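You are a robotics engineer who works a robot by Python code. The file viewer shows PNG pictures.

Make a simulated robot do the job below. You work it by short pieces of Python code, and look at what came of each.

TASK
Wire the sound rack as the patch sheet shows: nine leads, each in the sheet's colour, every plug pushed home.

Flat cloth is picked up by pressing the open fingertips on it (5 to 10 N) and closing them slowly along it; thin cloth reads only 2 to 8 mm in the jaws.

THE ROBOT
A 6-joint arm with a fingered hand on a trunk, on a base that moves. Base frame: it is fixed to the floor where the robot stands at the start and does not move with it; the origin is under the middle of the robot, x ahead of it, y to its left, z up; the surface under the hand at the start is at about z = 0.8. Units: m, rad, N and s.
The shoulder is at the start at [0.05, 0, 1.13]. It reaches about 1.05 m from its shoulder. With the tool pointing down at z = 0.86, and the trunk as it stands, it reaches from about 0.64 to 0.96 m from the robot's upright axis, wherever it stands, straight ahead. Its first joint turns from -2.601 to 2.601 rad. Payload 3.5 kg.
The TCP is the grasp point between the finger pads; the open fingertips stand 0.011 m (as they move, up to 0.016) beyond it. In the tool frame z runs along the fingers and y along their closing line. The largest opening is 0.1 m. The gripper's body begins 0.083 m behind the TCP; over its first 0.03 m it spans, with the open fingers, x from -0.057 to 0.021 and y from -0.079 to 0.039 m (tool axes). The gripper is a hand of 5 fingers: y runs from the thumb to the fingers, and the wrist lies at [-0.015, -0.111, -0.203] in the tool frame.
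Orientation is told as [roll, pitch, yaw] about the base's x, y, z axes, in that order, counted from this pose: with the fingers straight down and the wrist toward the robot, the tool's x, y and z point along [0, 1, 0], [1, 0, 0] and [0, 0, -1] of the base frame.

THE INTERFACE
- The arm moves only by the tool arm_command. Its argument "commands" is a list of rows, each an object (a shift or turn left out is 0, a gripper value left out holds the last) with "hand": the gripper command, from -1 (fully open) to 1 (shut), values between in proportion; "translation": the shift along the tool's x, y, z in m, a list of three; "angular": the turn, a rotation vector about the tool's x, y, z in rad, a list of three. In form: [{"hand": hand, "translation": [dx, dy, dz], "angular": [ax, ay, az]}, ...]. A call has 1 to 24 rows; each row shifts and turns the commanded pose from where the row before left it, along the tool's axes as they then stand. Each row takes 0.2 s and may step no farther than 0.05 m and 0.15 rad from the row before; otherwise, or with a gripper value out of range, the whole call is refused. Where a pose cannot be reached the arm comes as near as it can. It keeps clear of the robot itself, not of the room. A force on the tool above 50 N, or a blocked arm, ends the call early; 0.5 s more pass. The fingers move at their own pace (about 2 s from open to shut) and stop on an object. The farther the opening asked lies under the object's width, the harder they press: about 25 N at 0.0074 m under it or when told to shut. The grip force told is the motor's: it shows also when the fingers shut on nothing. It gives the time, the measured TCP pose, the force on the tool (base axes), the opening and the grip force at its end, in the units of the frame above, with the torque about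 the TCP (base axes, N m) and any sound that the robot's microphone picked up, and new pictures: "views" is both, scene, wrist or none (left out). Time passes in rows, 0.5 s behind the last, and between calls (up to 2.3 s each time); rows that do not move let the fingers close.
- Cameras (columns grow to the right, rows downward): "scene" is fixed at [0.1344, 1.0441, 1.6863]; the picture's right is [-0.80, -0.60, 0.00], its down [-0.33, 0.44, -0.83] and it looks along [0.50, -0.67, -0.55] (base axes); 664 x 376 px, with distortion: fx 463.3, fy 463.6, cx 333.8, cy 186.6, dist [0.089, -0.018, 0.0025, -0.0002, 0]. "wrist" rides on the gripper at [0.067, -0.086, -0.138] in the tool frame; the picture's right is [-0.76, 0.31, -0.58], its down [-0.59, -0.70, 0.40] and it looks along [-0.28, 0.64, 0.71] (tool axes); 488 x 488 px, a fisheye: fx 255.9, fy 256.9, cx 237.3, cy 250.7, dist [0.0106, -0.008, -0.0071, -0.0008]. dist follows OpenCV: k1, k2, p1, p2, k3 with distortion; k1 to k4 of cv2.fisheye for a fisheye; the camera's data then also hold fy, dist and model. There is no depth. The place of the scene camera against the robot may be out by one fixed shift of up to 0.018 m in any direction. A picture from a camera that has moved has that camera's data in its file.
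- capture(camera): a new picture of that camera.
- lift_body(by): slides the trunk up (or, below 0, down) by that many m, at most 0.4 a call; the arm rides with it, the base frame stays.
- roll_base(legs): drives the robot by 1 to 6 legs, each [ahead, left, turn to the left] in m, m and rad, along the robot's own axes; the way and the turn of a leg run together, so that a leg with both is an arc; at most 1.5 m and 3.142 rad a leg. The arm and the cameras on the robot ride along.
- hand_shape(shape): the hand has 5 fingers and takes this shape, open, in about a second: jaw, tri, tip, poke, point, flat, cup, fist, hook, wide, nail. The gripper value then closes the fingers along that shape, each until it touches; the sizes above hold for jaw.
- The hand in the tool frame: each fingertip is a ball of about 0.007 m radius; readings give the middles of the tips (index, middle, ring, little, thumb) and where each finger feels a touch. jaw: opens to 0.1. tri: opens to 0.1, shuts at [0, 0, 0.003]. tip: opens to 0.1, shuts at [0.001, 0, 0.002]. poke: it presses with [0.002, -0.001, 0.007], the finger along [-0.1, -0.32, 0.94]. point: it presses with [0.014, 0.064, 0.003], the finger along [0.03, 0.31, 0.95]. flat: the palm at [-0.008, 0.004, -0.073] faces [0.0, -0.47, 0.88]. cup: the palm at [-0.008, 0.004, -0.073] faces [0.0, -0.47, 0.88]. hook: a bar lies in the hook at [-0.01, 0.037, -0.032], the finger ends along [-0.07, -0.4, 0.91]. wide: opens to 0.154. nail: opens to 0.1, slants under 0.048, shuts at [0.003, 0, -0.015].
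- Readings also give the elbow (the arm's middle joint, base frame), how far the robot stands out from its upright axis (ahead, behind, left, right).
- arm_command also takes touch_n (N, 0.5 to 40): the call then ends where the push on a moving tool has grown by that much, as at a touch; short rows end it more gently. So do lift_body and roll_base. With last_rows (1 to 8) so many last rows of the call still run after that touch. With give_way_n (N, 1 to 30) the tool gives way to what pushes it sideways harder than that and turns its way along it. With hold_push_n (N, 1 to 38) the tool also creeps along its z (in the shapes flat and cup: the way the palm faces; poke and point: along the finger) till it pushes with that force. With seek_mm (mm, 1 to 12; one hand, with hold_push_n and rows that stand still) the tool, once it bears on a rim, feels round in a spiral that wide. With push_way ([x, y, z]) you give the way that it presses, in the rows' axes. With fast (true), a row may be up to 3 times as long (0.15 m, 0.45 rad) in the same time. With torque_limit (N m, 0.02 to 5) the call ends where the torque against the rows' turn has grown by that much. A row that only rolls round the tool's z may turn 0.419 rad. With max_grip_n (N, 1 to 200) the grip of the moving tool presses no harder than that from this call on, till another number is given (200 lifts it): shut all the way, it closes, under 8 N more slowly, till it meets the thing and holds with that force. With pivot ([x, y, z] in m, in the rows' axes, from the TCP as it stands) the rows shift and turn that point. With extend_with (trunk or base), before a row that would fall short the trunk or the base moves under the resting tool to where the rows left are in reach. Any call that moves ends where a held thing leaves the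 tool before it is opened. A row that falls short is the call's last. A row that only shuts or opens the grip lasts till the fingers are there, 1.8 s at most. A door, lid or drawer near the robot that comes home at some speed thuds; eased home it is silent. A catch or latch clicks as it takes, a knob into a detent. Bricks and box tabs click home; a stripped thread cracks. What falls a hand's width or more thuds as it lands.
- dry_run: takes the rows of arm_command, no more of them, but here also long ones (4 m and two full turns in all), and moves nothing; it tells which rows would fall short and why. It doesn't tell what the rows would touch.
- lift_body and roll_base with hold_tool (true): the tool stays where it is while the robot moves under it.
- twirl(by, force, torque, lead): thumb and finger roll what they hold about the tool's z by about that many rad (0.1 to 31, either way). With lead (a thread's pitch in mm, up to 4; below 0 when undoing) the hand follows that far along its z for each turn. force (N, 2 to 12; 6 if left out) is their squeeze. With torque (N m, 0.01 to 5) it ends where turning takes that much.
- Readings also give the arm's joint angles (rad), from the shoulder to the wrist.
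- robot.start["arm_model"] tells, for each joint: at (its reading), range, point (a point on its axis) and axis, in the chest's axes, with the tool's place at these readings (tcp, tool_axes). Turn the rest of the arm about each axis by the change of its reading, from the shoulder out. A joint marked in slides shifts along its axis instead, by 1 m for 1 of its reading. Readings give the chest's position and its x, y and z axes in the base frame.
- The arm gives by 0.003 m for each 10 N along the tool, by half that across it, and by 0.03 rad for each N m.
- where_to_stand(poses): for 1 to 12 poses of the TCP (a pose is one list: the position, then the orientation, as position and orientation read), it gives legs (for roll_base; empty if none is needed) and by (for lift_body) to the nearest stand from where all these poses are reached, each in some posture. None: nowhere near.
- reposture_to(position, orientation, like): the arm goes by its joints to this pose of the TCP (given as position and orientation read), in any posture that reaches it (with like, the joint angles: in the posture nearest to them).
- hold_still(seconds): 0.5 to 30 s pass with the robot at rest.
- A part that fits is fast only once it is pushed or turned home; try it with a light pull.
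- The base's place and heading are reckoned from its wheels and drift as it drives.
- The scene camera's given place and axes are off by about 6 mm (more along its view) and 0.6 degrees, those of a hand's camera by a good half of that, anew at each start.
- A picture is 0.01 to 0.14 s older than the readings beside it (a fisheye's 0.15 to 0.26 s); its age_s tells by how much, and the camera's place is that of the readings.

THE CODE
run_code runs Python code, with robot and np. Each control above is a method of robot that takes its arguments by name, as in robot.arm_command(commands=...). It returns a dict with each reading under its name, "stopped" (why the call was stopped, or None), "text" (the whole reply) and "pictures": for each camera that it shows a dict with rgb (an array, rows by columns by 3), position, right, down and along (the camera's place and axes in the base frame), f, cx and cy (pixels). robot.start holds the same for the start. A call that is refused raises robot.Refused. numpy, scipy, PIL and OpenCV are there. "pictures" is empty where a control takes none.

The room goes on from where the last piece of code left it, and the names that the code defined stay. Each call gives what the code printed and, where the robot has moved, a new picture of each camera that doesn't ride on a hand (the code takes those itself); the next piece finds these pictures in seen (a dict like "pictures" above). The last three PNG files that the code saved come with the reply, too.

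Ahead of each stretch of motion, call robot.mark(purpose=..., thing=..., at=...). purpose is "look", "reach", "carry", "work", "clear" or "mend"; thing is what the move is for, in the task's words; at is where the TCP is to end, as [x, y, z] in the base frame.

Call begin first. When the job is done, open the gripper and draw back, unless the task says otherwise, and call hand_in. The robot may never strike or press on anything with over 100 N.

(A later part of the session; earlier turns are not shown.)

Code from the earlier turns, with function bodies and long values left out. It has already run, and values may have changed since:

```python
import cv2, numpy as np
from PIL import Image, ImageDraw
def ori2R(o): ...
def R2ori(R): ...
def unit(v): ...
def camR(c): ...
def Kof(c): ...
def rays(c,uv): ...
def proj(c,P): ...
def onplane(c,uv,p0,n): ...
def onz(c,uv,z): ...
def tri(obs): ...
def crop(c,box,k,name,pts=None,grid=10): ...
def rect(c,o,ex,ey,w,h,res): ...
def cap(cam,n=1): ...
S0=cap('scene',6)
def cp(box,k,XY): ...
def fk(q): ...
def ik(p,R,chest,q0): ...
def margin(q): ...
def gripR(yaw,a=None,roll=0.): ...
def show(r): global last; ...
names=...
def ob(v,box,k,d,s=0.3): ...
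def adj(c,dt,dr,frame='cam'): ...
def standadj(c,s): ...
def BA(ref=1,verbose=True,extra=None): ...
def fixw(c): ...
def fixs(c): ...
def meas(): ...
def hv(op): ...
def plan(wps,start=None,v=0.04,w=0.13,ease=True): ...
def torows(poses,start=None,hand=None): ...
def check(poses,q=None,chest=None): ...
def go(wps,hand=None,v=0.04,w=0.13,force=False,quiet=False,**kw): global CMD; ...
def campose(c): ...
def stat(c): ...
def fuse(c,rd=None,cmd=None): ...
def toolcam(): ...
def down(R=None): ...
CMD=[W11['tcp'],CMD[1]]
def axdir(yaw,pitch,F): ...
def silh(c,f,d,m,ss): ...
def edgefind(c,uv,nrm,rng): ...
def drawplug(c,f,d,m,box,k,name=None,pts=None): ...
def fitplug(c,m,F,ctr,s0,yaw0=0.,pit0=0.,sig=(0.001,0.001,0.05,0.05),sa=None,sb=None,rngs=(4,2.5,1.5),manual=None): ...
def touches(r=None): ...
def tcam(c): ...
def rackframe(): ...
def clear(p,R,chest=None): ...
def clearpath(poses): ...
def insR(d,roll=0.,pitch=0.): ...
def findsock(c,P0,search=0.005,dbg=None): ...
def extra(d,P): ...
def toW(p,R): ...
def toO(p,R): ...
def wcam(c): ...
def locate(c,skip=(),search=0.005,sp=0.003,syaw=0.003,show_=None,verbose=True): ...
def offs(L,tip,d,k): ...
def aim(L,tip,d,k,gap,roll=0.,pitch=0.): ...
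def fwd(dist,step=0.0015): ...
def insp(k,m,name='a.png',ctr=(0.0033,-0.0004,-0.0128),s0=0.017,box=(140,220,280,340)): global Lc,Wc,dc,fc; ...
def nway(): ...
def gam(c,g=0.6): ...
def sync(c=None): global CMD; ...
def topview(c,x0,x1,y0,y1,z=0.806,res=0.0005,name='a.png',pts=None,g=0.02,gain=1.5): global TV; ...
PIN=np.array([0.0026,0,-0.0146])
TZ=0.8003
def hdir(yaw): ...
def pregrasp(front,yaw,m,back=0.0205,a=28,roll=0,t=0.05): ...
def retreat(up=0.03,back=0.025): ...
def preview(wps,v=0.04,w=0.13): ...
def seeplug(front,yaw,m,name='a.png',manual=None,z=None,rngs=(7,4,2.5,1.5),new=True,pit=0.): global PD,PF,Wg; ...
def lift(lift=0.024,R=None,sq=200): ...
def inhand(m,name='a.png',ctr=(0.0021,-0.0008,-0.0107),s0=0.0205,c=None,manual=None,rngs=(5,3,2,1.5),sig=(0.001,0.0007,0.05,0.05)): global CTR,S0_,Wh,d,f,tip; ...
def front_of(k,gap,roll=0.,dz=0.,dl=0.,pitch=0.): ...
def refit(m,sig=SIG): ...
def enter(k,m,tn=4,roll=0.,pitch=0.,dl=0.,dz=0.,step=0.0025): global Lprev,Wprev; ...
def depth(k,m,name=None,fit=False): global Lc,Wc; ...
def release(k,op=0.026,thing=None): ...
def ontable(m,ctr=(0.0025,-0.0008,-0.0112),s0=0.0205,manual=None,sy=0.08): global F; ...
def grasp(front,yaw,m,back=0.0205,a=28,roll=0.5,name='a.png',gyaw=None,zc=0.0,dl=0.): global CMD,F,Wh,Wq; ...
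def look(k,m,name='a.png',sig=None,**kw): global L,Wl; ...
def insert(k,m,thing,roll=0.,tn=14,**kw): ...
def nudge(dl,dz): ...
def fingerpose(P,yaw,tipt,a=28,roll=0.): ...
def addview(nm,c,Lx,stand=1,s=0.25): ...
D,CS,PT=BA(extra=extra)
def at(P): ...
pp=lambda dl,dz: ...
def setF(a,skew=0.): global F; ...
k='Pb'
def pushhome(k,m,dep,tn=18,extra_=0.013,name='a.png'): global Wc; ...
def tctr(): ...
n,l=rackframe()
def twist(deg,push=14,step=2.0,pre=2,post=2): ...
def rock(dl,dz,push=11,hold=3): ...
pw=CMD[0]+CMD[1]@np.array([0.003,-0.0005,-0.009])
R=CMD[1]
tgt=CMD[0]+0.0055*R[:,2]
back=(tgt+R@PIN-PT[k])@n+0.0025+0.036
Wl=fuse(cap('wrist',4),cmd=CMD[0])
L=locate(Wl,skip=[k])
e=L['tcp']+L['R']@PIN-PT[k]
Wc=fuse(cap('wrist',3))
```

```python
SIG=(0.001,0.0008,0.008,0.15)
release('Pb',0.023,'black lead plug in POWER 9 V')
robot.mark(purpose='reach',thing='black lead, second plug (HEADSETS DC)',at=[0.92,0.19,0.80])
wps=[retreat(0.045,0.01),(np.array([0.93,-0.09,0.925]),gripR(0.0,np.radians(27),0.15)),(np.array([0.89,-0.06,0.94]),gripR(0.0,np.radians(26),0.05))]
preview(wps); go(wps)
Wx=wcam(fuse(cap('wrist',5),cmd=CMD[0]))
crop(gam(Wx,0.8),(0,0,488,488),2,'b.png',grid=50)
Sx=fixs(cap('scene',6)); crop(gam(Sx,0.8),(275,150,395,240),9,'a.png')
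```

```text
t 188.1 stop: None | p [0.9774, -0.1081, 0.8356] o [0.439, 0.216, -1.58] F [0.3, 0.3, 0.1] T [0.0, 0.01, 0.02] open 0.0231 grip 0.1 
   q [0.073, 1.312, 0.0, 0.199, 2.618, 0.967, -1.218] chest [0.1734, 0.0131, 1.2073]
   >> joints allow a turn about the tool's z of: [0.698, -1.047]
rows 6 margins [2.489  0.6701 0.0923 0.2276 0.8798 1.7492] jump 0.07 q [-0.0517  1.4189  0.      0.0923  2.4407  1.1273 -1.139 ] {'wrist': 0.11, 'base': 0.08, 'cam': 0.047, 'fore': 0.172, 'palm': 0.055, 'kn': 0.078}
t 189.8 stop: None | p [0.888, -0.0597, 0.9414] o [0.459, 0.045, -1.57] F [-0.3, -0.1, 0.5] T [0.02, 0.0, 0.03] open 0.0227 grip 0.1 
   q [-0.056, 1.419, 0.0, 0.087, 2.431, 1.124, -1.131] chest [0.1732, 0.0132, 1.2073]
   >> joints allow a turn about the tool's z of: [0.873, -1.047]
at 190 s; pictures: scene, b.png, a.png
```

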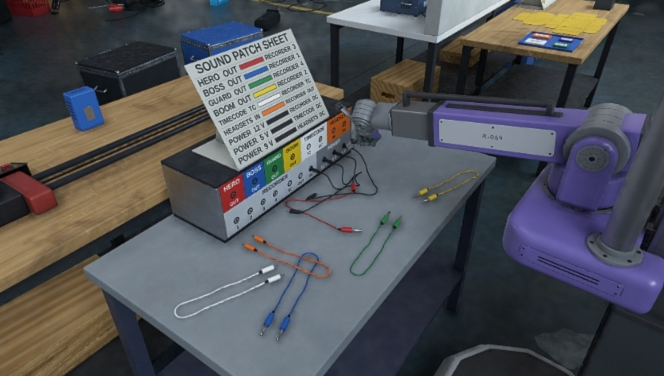

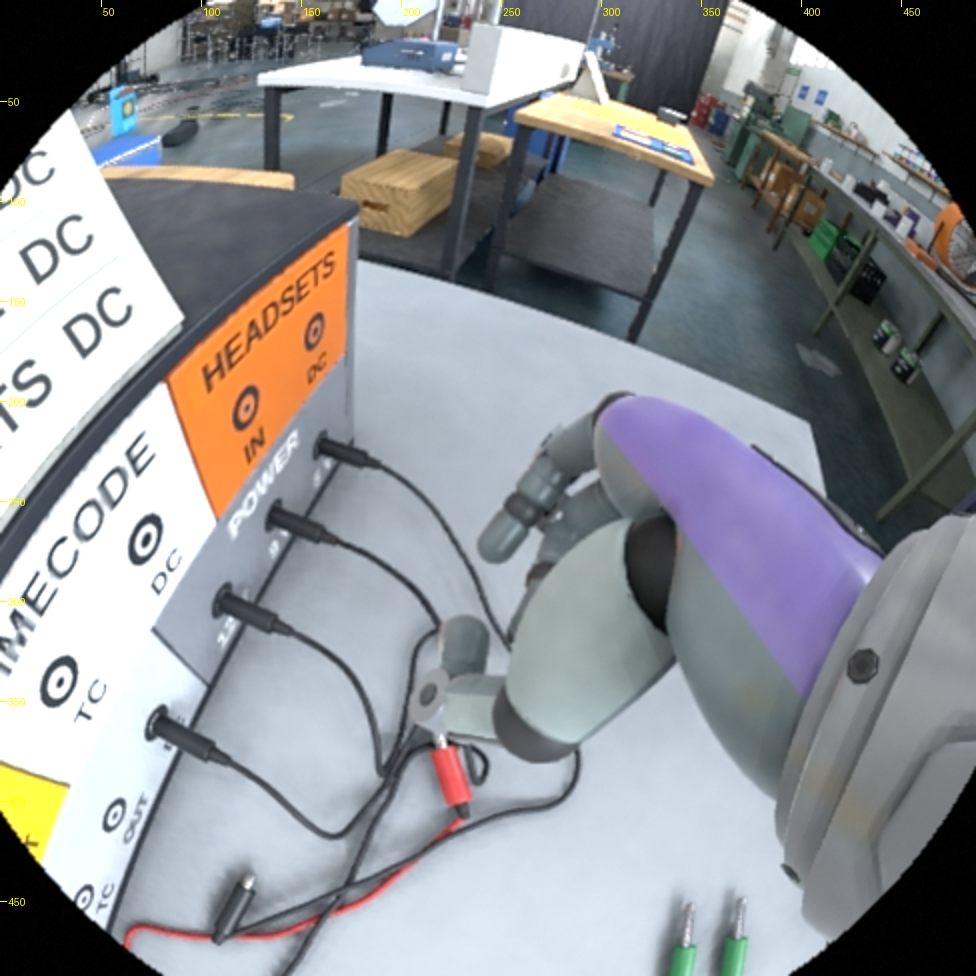

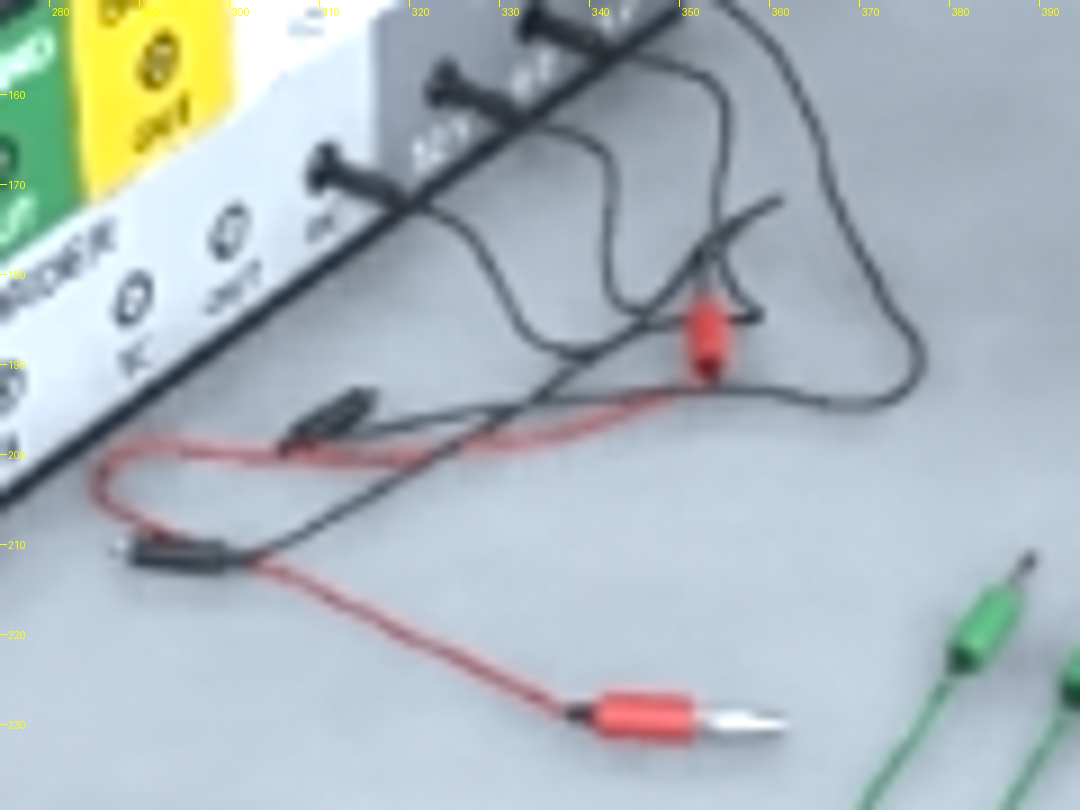

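```python
robot.mark(purpose='reach',thing='black lead, second plug (TIMECODE DC)',at=[0.93,0.10,0.795])
IDX=np.array([0.0015,0.026,-0.013]); hy=np.radians(3)
wps=[(np.array([0.885,0.05,0.90]),gripR(0.03,np.radians(27))),fingerpose([0.895,0.078,0.852],hy,IDX)]
preview(wps); go(wps,hand=hv(0.036))
print(last['fingertips'])
Wg=fuse(cap('wrist',5),cmd=CMD[0]); Lg=locate(Wg); c=wcam(Wg)
topview(c,0.87,1.005,0.02,0.22,z=0.805,res=0.0002,g=0.01)
```

```text
rows 7 margins [2.2293 0.5898 0.0931 0.4382 0.8268 1.8943] jump 0.06 q [-0.3364  1.253   0.      0.1466  2.3006  1.1576 -0.8031] {'wrist': 0.165, 'base': 0.146, 'cam': 0.096, 'fore': 0.224, 'palm': 0.119, 'kn': 0.138}
t 191.6 stop: None | p [0.8985, 0.1039, 0.8392] o [0.488, -0.009, -1.523] F [0.3, 0.5, 0.5] T [-0.05, -0.01, 0.0] open 0.0356 grip 0.1 
   q [-0.342, 1.251, 0.0, 0.147, 2.293, 1.164, -0.796] chest [0.1737, 0.0125, 1.2075]
   >> joints allow a turn about the tool's z of: [1.047, -1.571]
[[0.0018, 0.0248, -0.0138], [-0.0077, -0.0111, -0.0321], [-0.0241, -0.0171, -0.0404], [-0.0332, -0.0161, -0.0495], [0.0016, -0.0262, -0.0149]]
locate ['BOOM', 'T_TC', 'T_DC', 'H_IN', 'H_DC', 'R4', 'R_TC', 'R_OUT'] shift mm [-2.1 -4.7  5.2] rot deg [-0.01 -0.02  0.03] max res px 0.21
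at 192 s; pictures: scene, a.png
```

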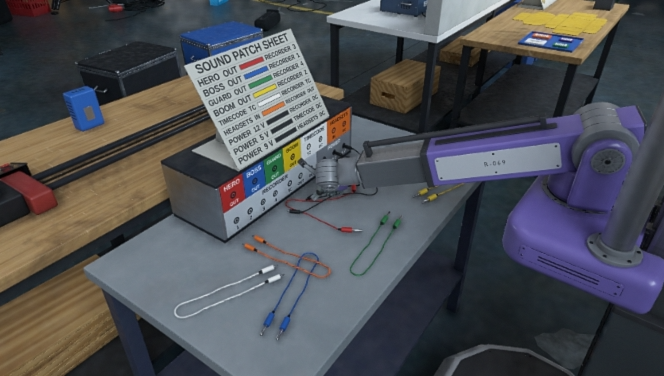

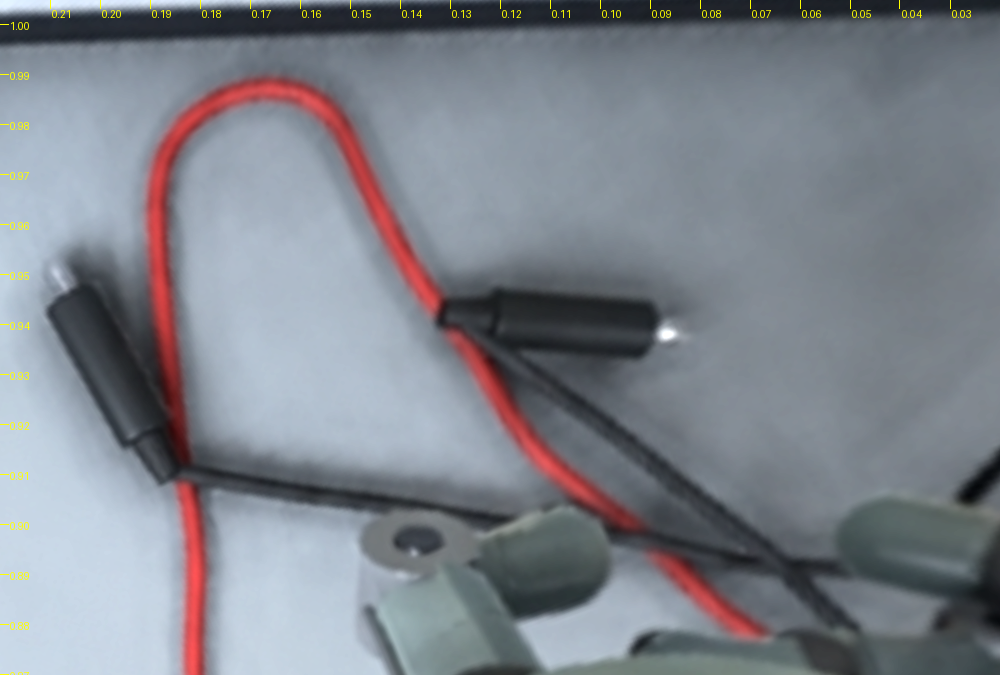

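```python
c1=cap('wrist',3); print(campose(c1)[0],Wg['tcp'],CMD[0],last['position'])
q=np.array(last['joint angles']); print(fk(q)[0]@np.array(last['chest axes'])+last['chest position'])
L1=locate(fuse(c1),show_='b.png',sp=0.01)
Sx=fixs(cap('scene',6))
def shift(a,b,box):
    x0,y0,x1,y1=box; A=a['rgb'][y0:y1,x0:x1].mean(2).astype(np.float32); B=b['rgb'][y0:y1,x0:x1].mean(2).astype(np.float32)
    w=np.eye(2,3,dtype=np.float32); _,w=cv2.findTransformECC(A,B,w,cv2.MOTION_TRANSLATION); return w[:,2]
for box in [(215,175,270,235),(325,105,355,135),(185,40,300,130),(60,250,130,310)]: print(box,shift(S0,Sx,box))
c=wcam(fuse(c1)); crop(gam(c,0.8),(0,0,300,488),2,'a.png',grid=50,pts=proj(c,[PT[k] for k in names]))
```

```text
[0.8999 0.103  0.8387] [0.8989 0.1037 0.8392] [0.8984 0.1042 0.8398] [0.8985, 0.1039, 0.8392]
[0.8977 0.1035 0.8393]
locate ['BOOM', 'T_TC', 'T_DC', 'H_IN', 'H_DC', 'R4', 'R_TC', 'R_OUT'] shift mm [-2.4 -4.5  5.5] rot deg [-0.   -0.02  0.04] max res px 0.2
(215, 175, 270, 235) [ 0.0153 -0.0254]
(325, 105, 355, 135) [ 0.0255 -0.001 ]
(185, 40, 300, 130) [ 0.0269 -0.0022]
(60, 250, 130, 310) [-0.0512  0.0246]
at 192 s; pictures: b.png, a.png
```

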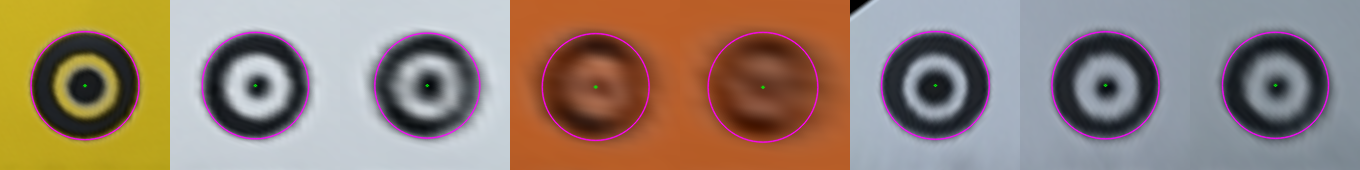

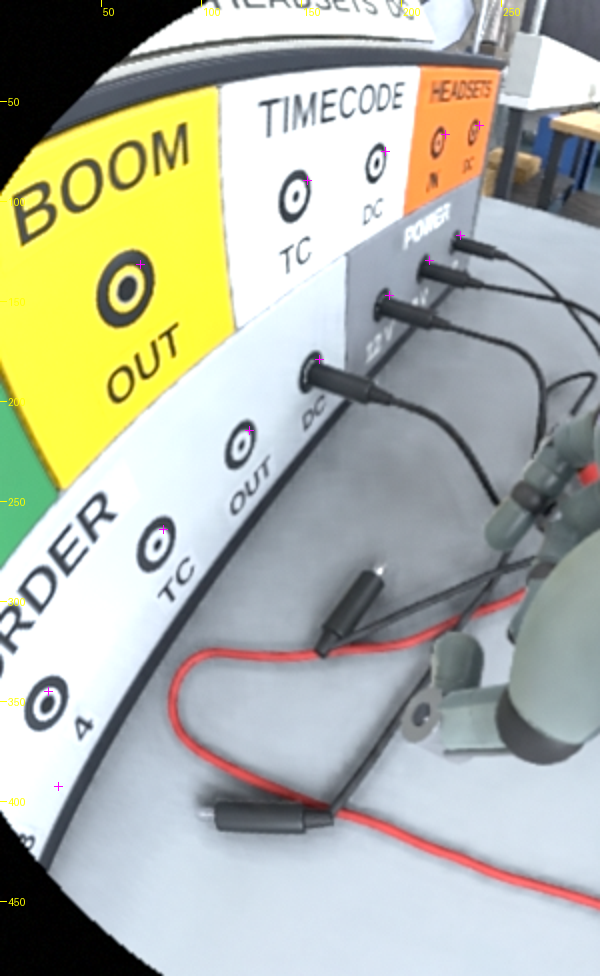

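```python
def go(wps,hand=None,v=0.04,w=0.13,force=False,settle=0,**kw):
    global CMD
    poses=plan(wps,v=v,w=w); mm,jump,q=check(poses)
    if mm.min()<0 and not force: print('LIMIT',mm,jump,q); raise RuntimeError('joint limit')
    poses=poses+[poses[-1]]*settle
    nch=int(np.ceil(len(poses)/24)); sz=int(np.ceil(len(poses)/nch))
    for i in range(0,len(poses),sz):
        ch_=poses[i:i+sz]; r=show(robot.arm_command(commands=torows(ch_,hand=hand),**kw))
        CMD=[ch_[-1][0],ch_[-1][1]]; p,R=meas()
        if r['stopped'] or np.linalg.norm(p-CMD[0])>0.0035:
            print('   off by',p-CMD[0]); CMD=[p,R]
            if r['stopped'] or np.linalg.norm(p-ch_[-1][0])>0.01: break
    return r
show(robot.hold_still(seconds=0.5))
Wg=fuse(cap('wrist',5),cmd=CMD[0]); Lg=locate(Wg); c=wcam(Wg)
topview(c,0.87,1.005,0.02,0.22,z=0.805,res=0.0002,g=0.01)
```

```text
t 192.1 stop: None | p [0.8983, 0.1037, 0.8396] o [0.488, -0.005, -1.523] F [-1.1, -0.2, -0.5] T [-0.02, -0.01, -0.02] open 0.0356 grip 0.1 
   q [-0.34, 1.251, 0.0, 0.147, 2.295, 1.164, -0.798] chest [0.1736, 0.0124, 1.2074]
   >> mean force: [-0.15, -0.03, 0.45]
locate ['BOOM', 'T_TC', 'T_DC', 'H_IN', 'H_DC', 'R4', 'R_TC', 'R_OUT'] shift mm [-1.4 -0.3  0.6] rot deg [0.02 0.01 0.17] max res px 0.24
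at 192 s; pictures: scene, a.png
```

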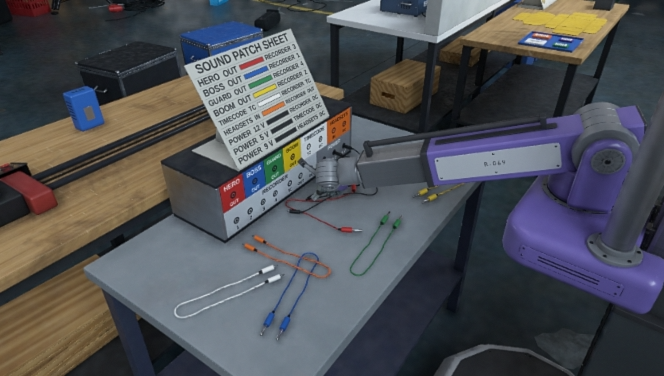

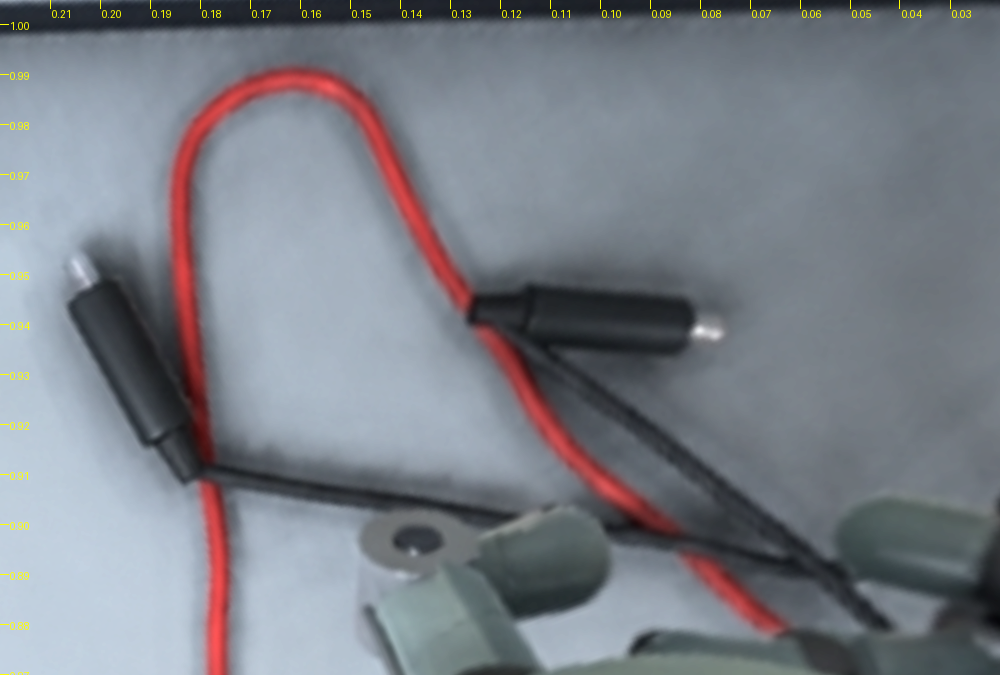

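```python
robot.mark(purpose='mend',thing='black lead, second plug: turn it toward the rack',at=[0.968,0.127,0.796])
R=gripR(np.radians(2),np.radians(28)); IDX=np.array([0.0018,0.028,-0.0138])
fp=lambda x,y,dz: (np.array([x,y,TZ+0.009+dz])-R@IDX,R)
go([fp(0.921,0.079,0.022)],hand=hv(0.042),v=0.015,settle=1); print(last['fingertips'])
IDX=np.array(last['fingertips'][0]); print((R@np.array(last['fingertips']).T)[2])
go([fp(0.9235,0.079,0.002)],v=0.005,touch_n=3)
if not last['stopped']:
    go([fp(0.943,0.083,0.002),fp(0.957,0.089,0.002),fp(0.965,0.100,0.002)],v=0.005,touch_n=4,settle=1)
Wg=fuse(cap('wrist',4),cmd=CMD[0]); c=wcam(Wg)
topview(c,0.87,1.005,0.02,0.22,z=0.805,res=0.0002,g=0.01)
```

```text
t 193.3 stop: None | p [0.9242, 0.1085, 0.8166] o [0.49, -0.007, -1.536] F [-0.4, -0.5, 0.1] T [-0.04, 0.0, -0.01] open 0.0417 grip 0.1 
   q [-0.333, 1.234, 0.0, 0.18, 2.288, 1.154, -0.777] chest [0.1738, 0.0125, 1.2074]
   >> joints allow a turn about the tool's z of: [1.047, -1.571]
[[0.0024, 0.0273, -0.0141], [-0.0077, -0.0111, -0.0321], [-0.0241, -0.0171, -0.0404], [-0.0332, -0.0161, -0.0495], [0.0006, -0.0271, -0.0137]]
[0.0136 0.0247 0.0244 0.0281 0.0124]
t 194.9 stop: None | p [0.9257, 0.1078, 0.7954] o [0.488, -0.004, -1.533] F [-0.6, -0.9, 0.8] T [-0.04, 0.04, 0.01] open 0.0417 grip 0.0 
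   q [-0.333, 1.204, 0.0, 0.187, 2.278, 1.134, -0.752] chest [0.1737, 0.0124, 1.2075]
   >> touch: [-, -, -, -, [-0.003, -0.03, -0.0069]]
   >> joints allow a turn about the tool's z of: [1.047, -1.571]
t 197.6 stop: None | p [0.9677, 0.1283, 0.7962] o [0.49, -0.007, -1.537] F [0.9, 0.5, 0.0] T [0.0, -0.01, -0.01] open 0.0418 grip 0.0 
   q [-0.342, 1.229, 0.0, 0.23, 2.288, 1.157, -0.766] chest [0.1738, 0.0125, 1.2074]
   >> joints allow a turn about the tool's z of: [1.047, -1.571]
at 198 s; pictures: scene, a.png
```

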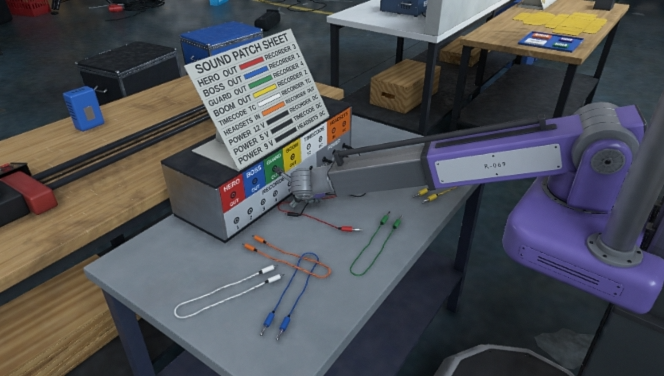

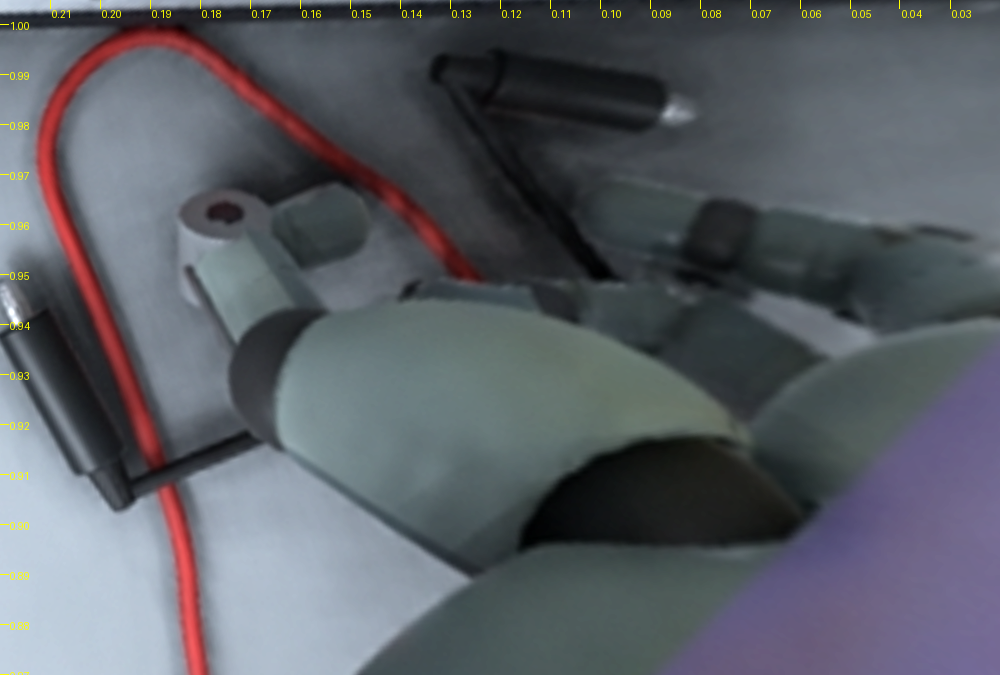

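```python
robot.mark(purpose='mend',thing='black lead: take its cable to bring the plug away from the rack',at=[0.953,0.10,0.795])
R=gripR(np.radians(32),np.radians(28)); Pc_=np.array([0.953,0.101,TZ+0.009])
wps=[(CMD[0]+[-0.002,0,0.02],CMD[1]),(Pc_-R@PIN-0.06*R[:,2],R)]
preview(wps); go(wps,hand=hv(0.015),v=0.02,settle=2)
Wg=fuse(cap('wrist',5),cmd=CMD[0]); Lg=locate(Wg); c=wcam(Wg)
topview(c,0.87,1.005,0.02,0.22,z=0.804,res=0.0002,g=0.01)
Sx=fixs(cap('scene',5)); crop(gam(Sx,0.8),(275,150,395,240),7,'b.png')
```

```text
rows 6 margins [2.2289 0.5812 0.1059 0.4379 0.8426 1.6619] jump 0.15 q [-0.1992  1.2531  0.      0.1203  2.4245  0.7162 -1.3401] {'wrist': 0.112, 'base': 0.09, 'cam': 0.042, 'fore': 0.17, 'palm': 0.058, 'kn': 0.073}
t 199.7 stop: None | p [0.9327, 0.0894, 0.8482] o [0.49, -0.003, -1.013] F [0.7, -0.3, 0.0] T [-0.01, 0.02, -0.02] open 0.015 grip 0.1 
   q [-0.204, 1.253, 0.0, 0.117, 2.414, 0.717, -1.33] chest [0.1737, 0.0123, 1.2074]
   >> mean force: [-0.06, -0.13, 0.08]
   >> joints allow a turn about the tool's z of: [1.047, -0.698]
locate ['BOOM', 'T_TC', 'T_DC', 'H_IN', 'H_DC', 'R4', 'R_TC', 'R_OUT'] shift mm [-1.4  0.6  0.8] rot deg [ 0.14 -0.    0.02] max res px 0.16
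at 200 s; pictures: scene, a.png, b.png
```

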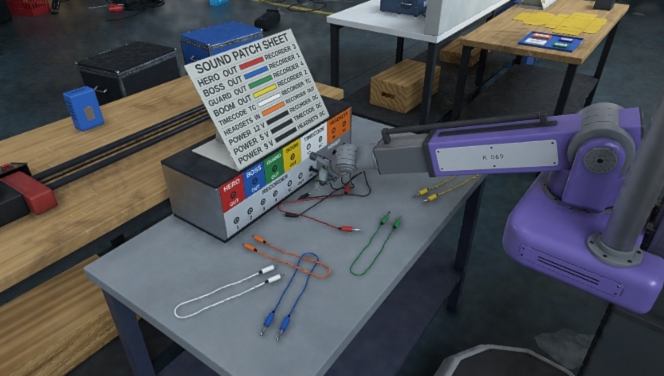

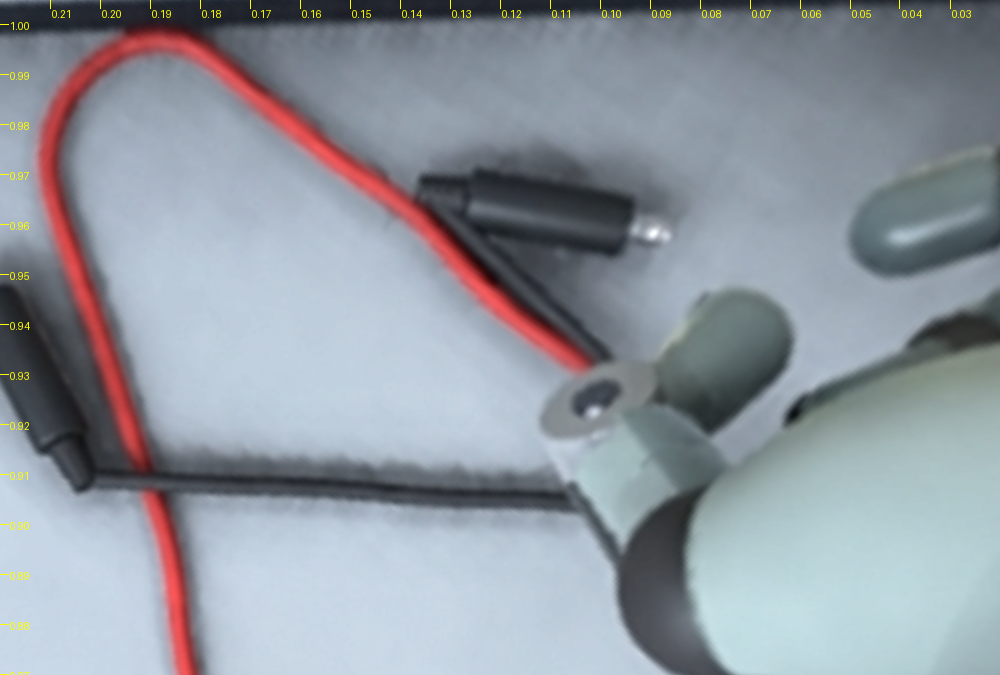

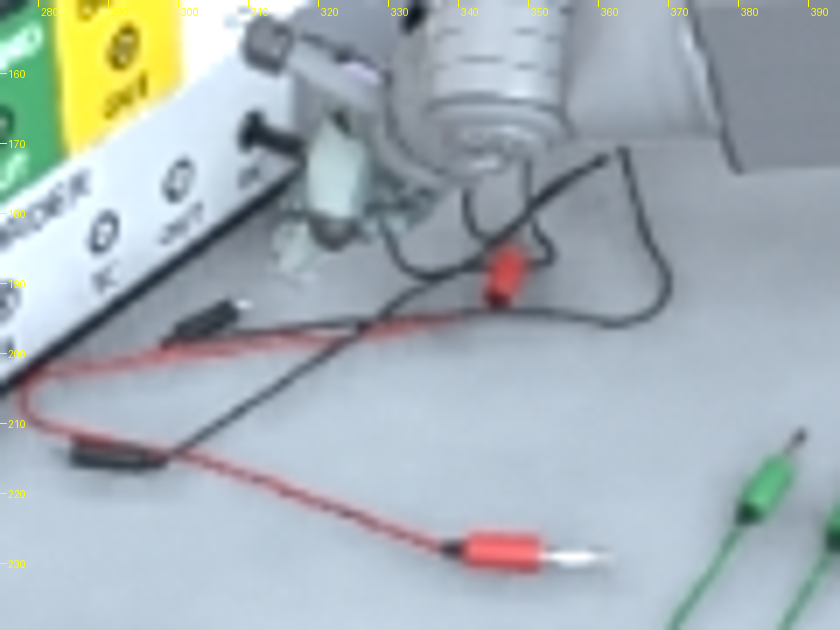

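```python
print(onz(Sx,cp((275,150),7,[(370,322),(440,316),(500,311),(560,315),(610,324),(655,315),(669,285)]),0.803))
R=gripR(np.radians(38),np.radians(12)); Pc_=np.array([0.835,0.012,TZ+0.009])
robot.mark(purpose='mend',thing='black lead: take its cable to bring the plug away from the rack',at=[0.835,0.012,0.795])
wps=[(CMD[0]+[-0.03,-0.01,0.025],CMD[1]),(Pc_-R@PIN+np.array([-0.03,-0.025,0.06]),R)]
preview(wps); go(wps,v=0.03,settle=2)
Wg=fuse(cap('wrist',5),cmd=CMD[0]); c=wcam(Wg)
topview(c,0.77,0.95,-0.08,0.13,z=0.804,res=0.0002,g=0.01)
```

```text
[[ 0.9029  0.0626  0.803 ]
 [ 0.8798  0.039   0.803 ]
 [ 0.8599  0.0187  0.803 ]
 [ 0.8357  0.0044  0.803 ]
 [ 0.813  -0.0037  0.803 ]
 [ 0.8004 -0.0225  0.803 ]
 [ 0.8089 -0.0471  0.803 ]]
rows 6 margins [2.3693 0.5833 0.0159 0.3187 1.2146 1.2255] jump 0.11 q [-0.0589  1.2465  0.      0.0159  2.5437  0.7926 -1.7765] {'wrist': 0.208, 'base': 0.173, 'cam': 0.144, 'fore': 0.271, 'palm': 0.123, 'kn': 0.12}
t 201.6 stop: None | p [0.8045, -0.0144, 0.855] o [0.21, -0.005, -0.905] F [0.9, -0.2, 0.1] T [-0.03, 0.03, -0.02] open 0.015 grip 0.0 
   q [-0.059, 1.244, 0.0, 0.012, 2.539, 0.784, -1.775] chest [0.1734, 0.012, 1.2074]
   >> mean force: [-0.84, -0.41, -0.19]
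   >> joints allow a turn about the tool's z of: [1.396, -0.175]
at 202 s; pictures: scene, a.png
```

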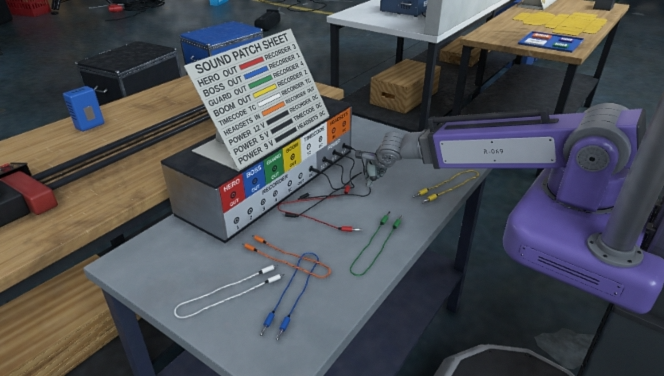

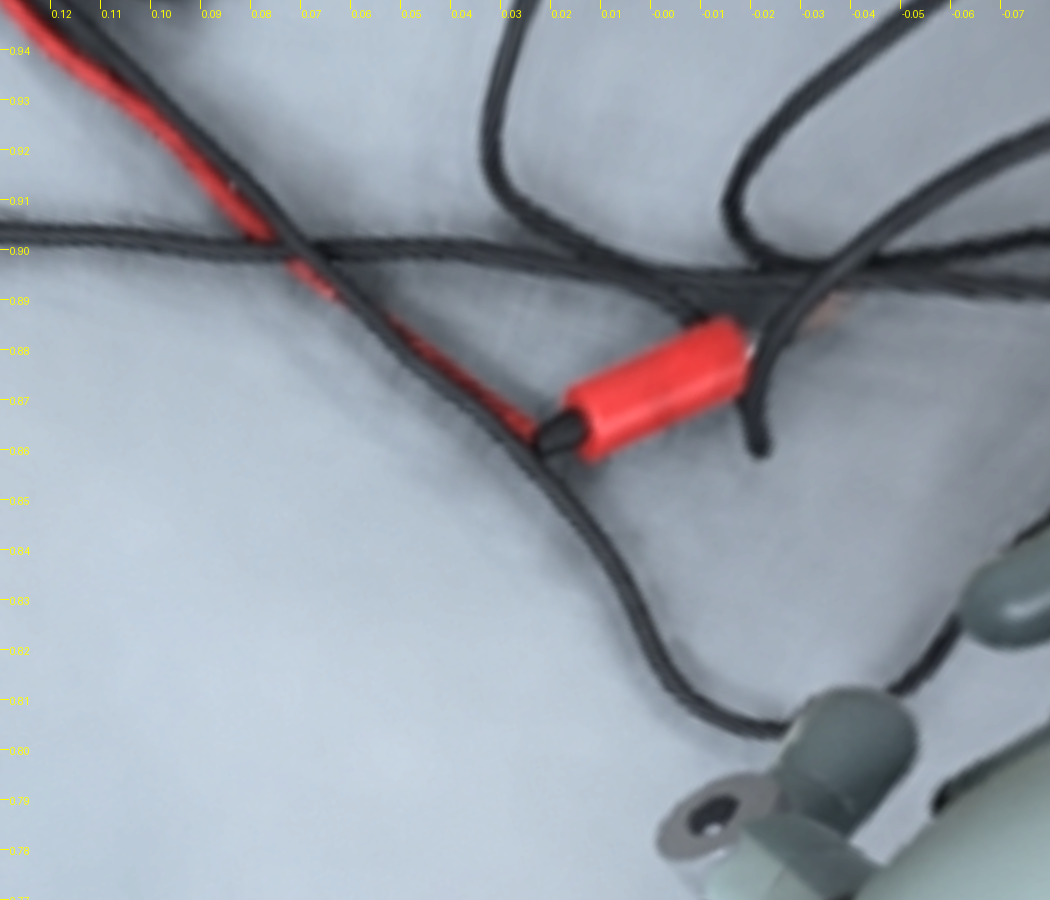

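```python
Pc_=TV(609,560); cy=np.radians(27); print(Pc_)
R=gripR(cy,np.radians(12),0); p=np.r_[Pc_[:2],TZ+0.009]-R@PIN
go([(p+[-0.003,-0.002,0.022],R),(p+[0,0,0.003],R)],v=0.006,touch_n=4,max_grip_n=15)
show(robot.arm_command(commands=[{},{},{},{'hand':1.0},{'hand':1.0}],max_grip_n=15,hold_push_n=3,push_way=down()))
Wa=sync(fuse(cap('wrist',2))); print(last['fingertips'],(Wa['tcp']+Wa['tips'][[0,4]]@Wa['R'].T)[:,2])
go([(CMD[0]+[0,0,0.03],CMD[1])],v=0.008,settle=1)
Wb=cap('wrist',2)
Image.fromarray(np.hstack([crop(gam(x),(150,225,290,345),5,None) for x in (Wa,Wb)])).save('a.png')
```

```text
[0.838  0.0082 0.804 ]
t 205.0 stop: None | p [0.8372, 0.0081, 0.7969] o [0.207, -0.007, -1.098] F [0.3, 1.0, -0.3] T [-0.01, 0.03, -0.01] open 0.015 grip 0.1 
   q [-0.14, 1.175, 0.0, 0.079, 2.41, 0.89, -1.445] chest [0.1735, 0.0121, 1.2074]
   >> joints allow a turn about the tool's z of: [1.222, -0.698]
t 207.2 stop: None | p [0.836, 0.0097, 0.7942] o [0.207, -0.007, -1.098] F [0.2, -0.1, 1.9] T [-0.01, 0.04, 0.02] open 0.0 grip 9.9 
   q [-0.14, 1.169, 0.0, 0.08, 2.409, 0.887, -1.442] chest [0.1733, 0.0121, 1.2075]
   >> mean force: [-0.19, 0.17, 0.49]
   >> touch: [-, -, -, -, [0.0006, -0.0012, -0.01]]
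   >> joints allow a turn about the tool's z of: [1.222, -0.698]
[[0.0056, 0.004, -0.0161], [-0.0084, -0.0107, -0.0315], [-0.0241, -0.0171, -0.0404], [-0.033, -0.0157, -0.047], [0.0027, -0.0077, -0.0141]] [0.8115 0.8089]
t 208.7 stop: None | p [0.8349, 0.0075, 0.8219] o [0.207, -0.007, -1.098] F [-0.6, 0.4, 0.4] T [-0.01, -0.01, 0.04] open 0.0 grip 7.2 
   q [-0.138, 1.216, 0.0, 0.07, 2.433, 0.922, -1.484] chest [0.1735, 0.0121, 1.2074]
   >> joints allow a turn about the tool's z of: [1.222, -0.698]
   off by [-0.0022 -0.0016 -0.0027]
at 209 s; pictures: scene, a.png
```

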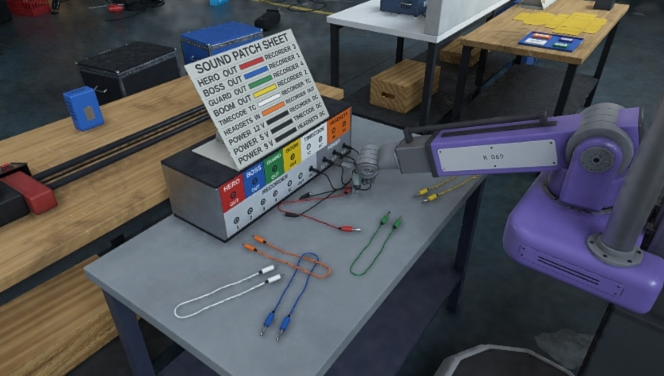

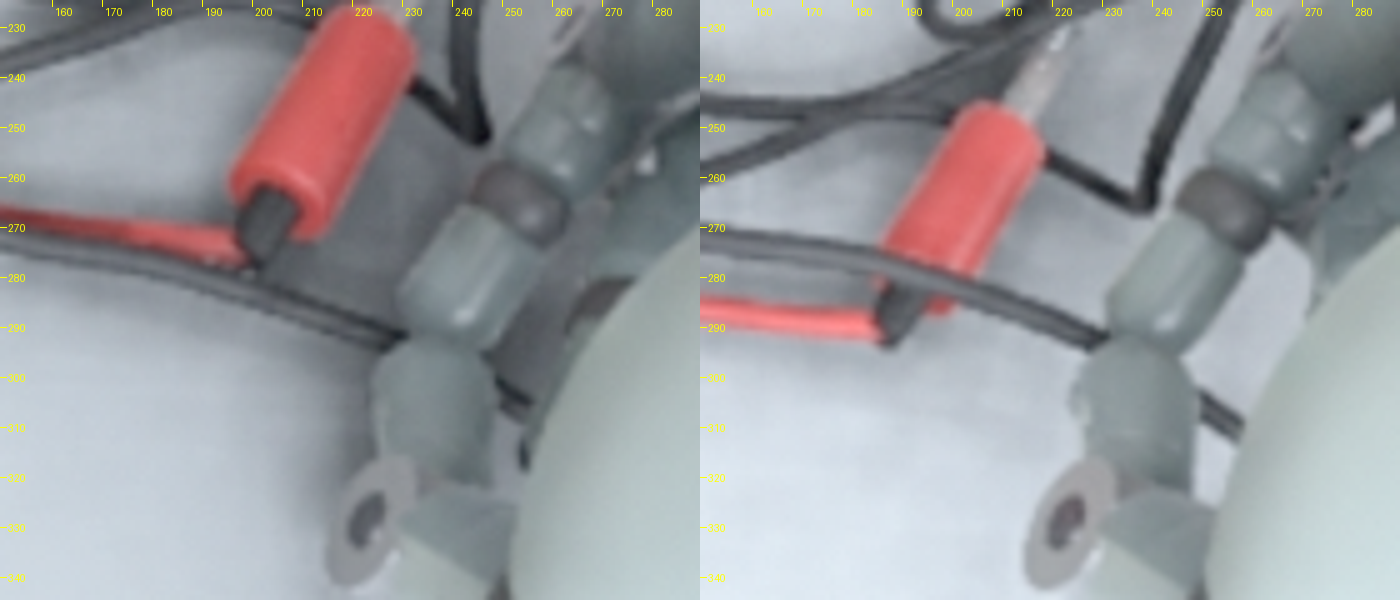

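```python
robot.mark(purpose='mend',thing='black lead: bring its free plug to clear table',at=[0.80,-0.03,0.97])
pz=lambda x,y,z,yw,a=12: (np.array([x,y,z])-gripR(np.radians(yw),np.radians(a))@PIN,gripR(np.radians(yw),np.radians(a)))
wps=[pz(0.84,0.01,0.90,27),pz(0.815,-0.01,0.965,15)]
preview(wps,0.02); go(wps,v=0.02,settle=2,max_grip_n=200)
Sx=fixs(cap('scene',3)); crop(gam(Sx,0.8),(275,100,415,240),7,'b.png')
crop(gam(cap('wrist',2),0.8),(0,100,400,488),2,'a.png',grid=50)
```

```text
rows 8 margins [2.4268 0.5698 0.0377 0.372  0.7732 1.4383] jump 0.06 q [-0.1382  1.4502  0.      0.0377  2.4843  1.2339 -1.469 ] {'wrist': 0.22, 'base': 0.196, 'cam': 0.157, 'fore': 0.284, 'palm': 0.163, 'kn': 0.173}
t 210.9 stop: None | p [0.8165, -0.008, 0.9514] o [0.213, 0.002, -1.313] F [0.2, -0.7, 0.3] T [-0.06, -0.03, 0.01] open 0.0 grip 12.1 
   q [-0.141, 1.452, 0.0, 0.038, 2.487, 1.234, -1.464] chest [0.1735, 0.0121, 1.2074]
   >> mean force: [-0.05, -0.18, -0.17]
   >> joints allow a turn about the tool's z of: [1.222, -0.349]
at 211 s; pictures: scene, b.png, a.png
```

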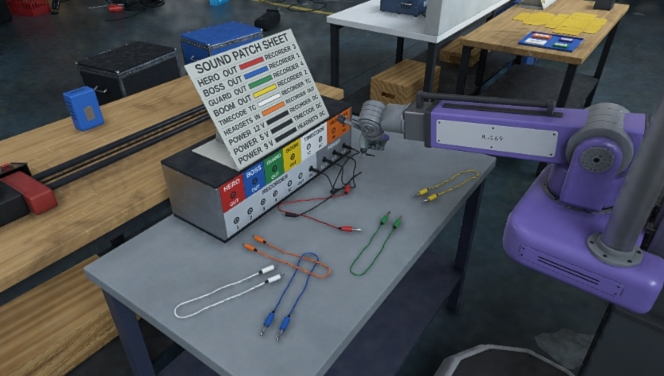

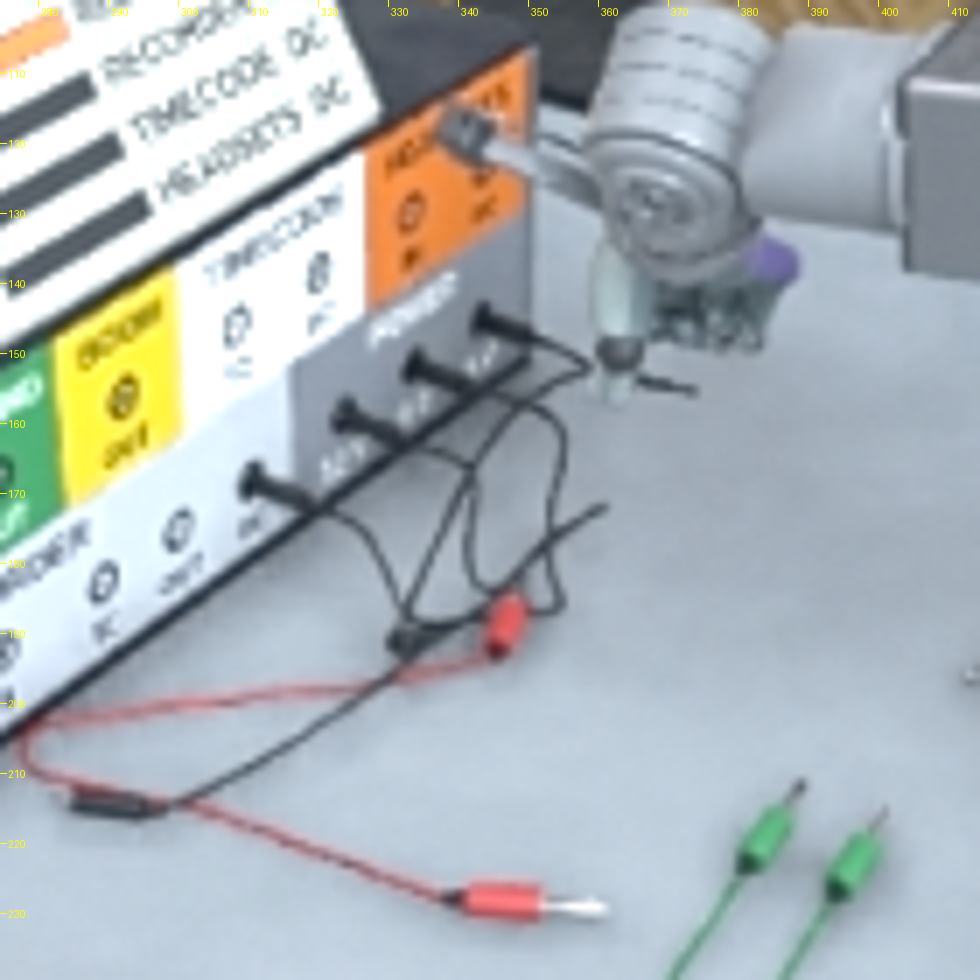

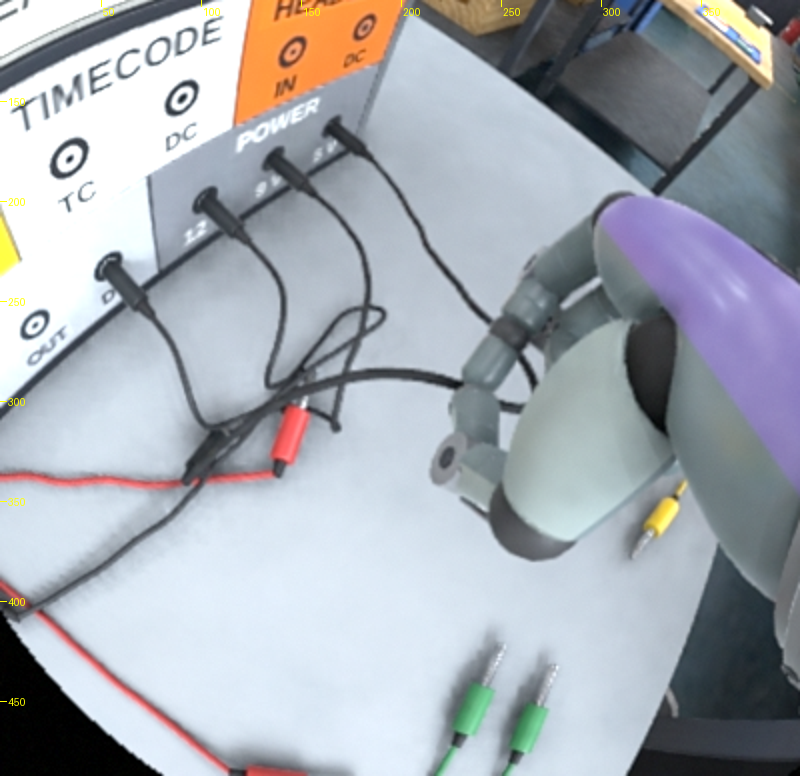

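```python
robot.mark(purpose='mend',thing='black lead: bring its free plug to clear table',at=[0.79,-0.16,1.035])
wps=[pz(0.815,-0.04,1.035,8),pz(0.785,-0.15,1.05,-25)]
preview(wps,0.016,0.08); go(wps,v=0.016,w=0.08,settle=3)
Sx=fixs(cap('scene',1)); crop(gam(Sx,0.8),(295,70,455,220),6,'b.png')
Wx=wcam(fuse(cap('wrist',1))); crop(gam(Wx,0.8),(0,100,400,488),2,'a.png',grid=50)
```

```text
rows 14 margins [2.4315 0.7972 0.0378 0.3693 0.3414 1.5161] jump 0.04 q [ 0.067   1.6114  0.      0.08    2.4678  1.6657 -1.1787] {'wrist': 0.259, 'base': 0.232, 'cam': 0.194, 'fore': 0.31, 'palm': 0.192, 'kn': 0.208}
t 214.4 stop: None | p [0.7874, -0.151, 1.0351] o [0.207, 0.006, -2.01] F [0.4, -0.4, -1.4] T [0.01, 0.01, 0.03] open 0.0 grip 25.2 
   q [0.07, 1.614, 0.0, 0.08, 2.475, 1.667, -1.18] chest [0.1746, 0.0122, 1.2078]
   >> mean force: [-0.08, 0.14, -0.83]
   >> joints allow a turn about the tool's z of: [0.698, -0.698]
at 216 s; pictures: scene, b.png, a.png
```

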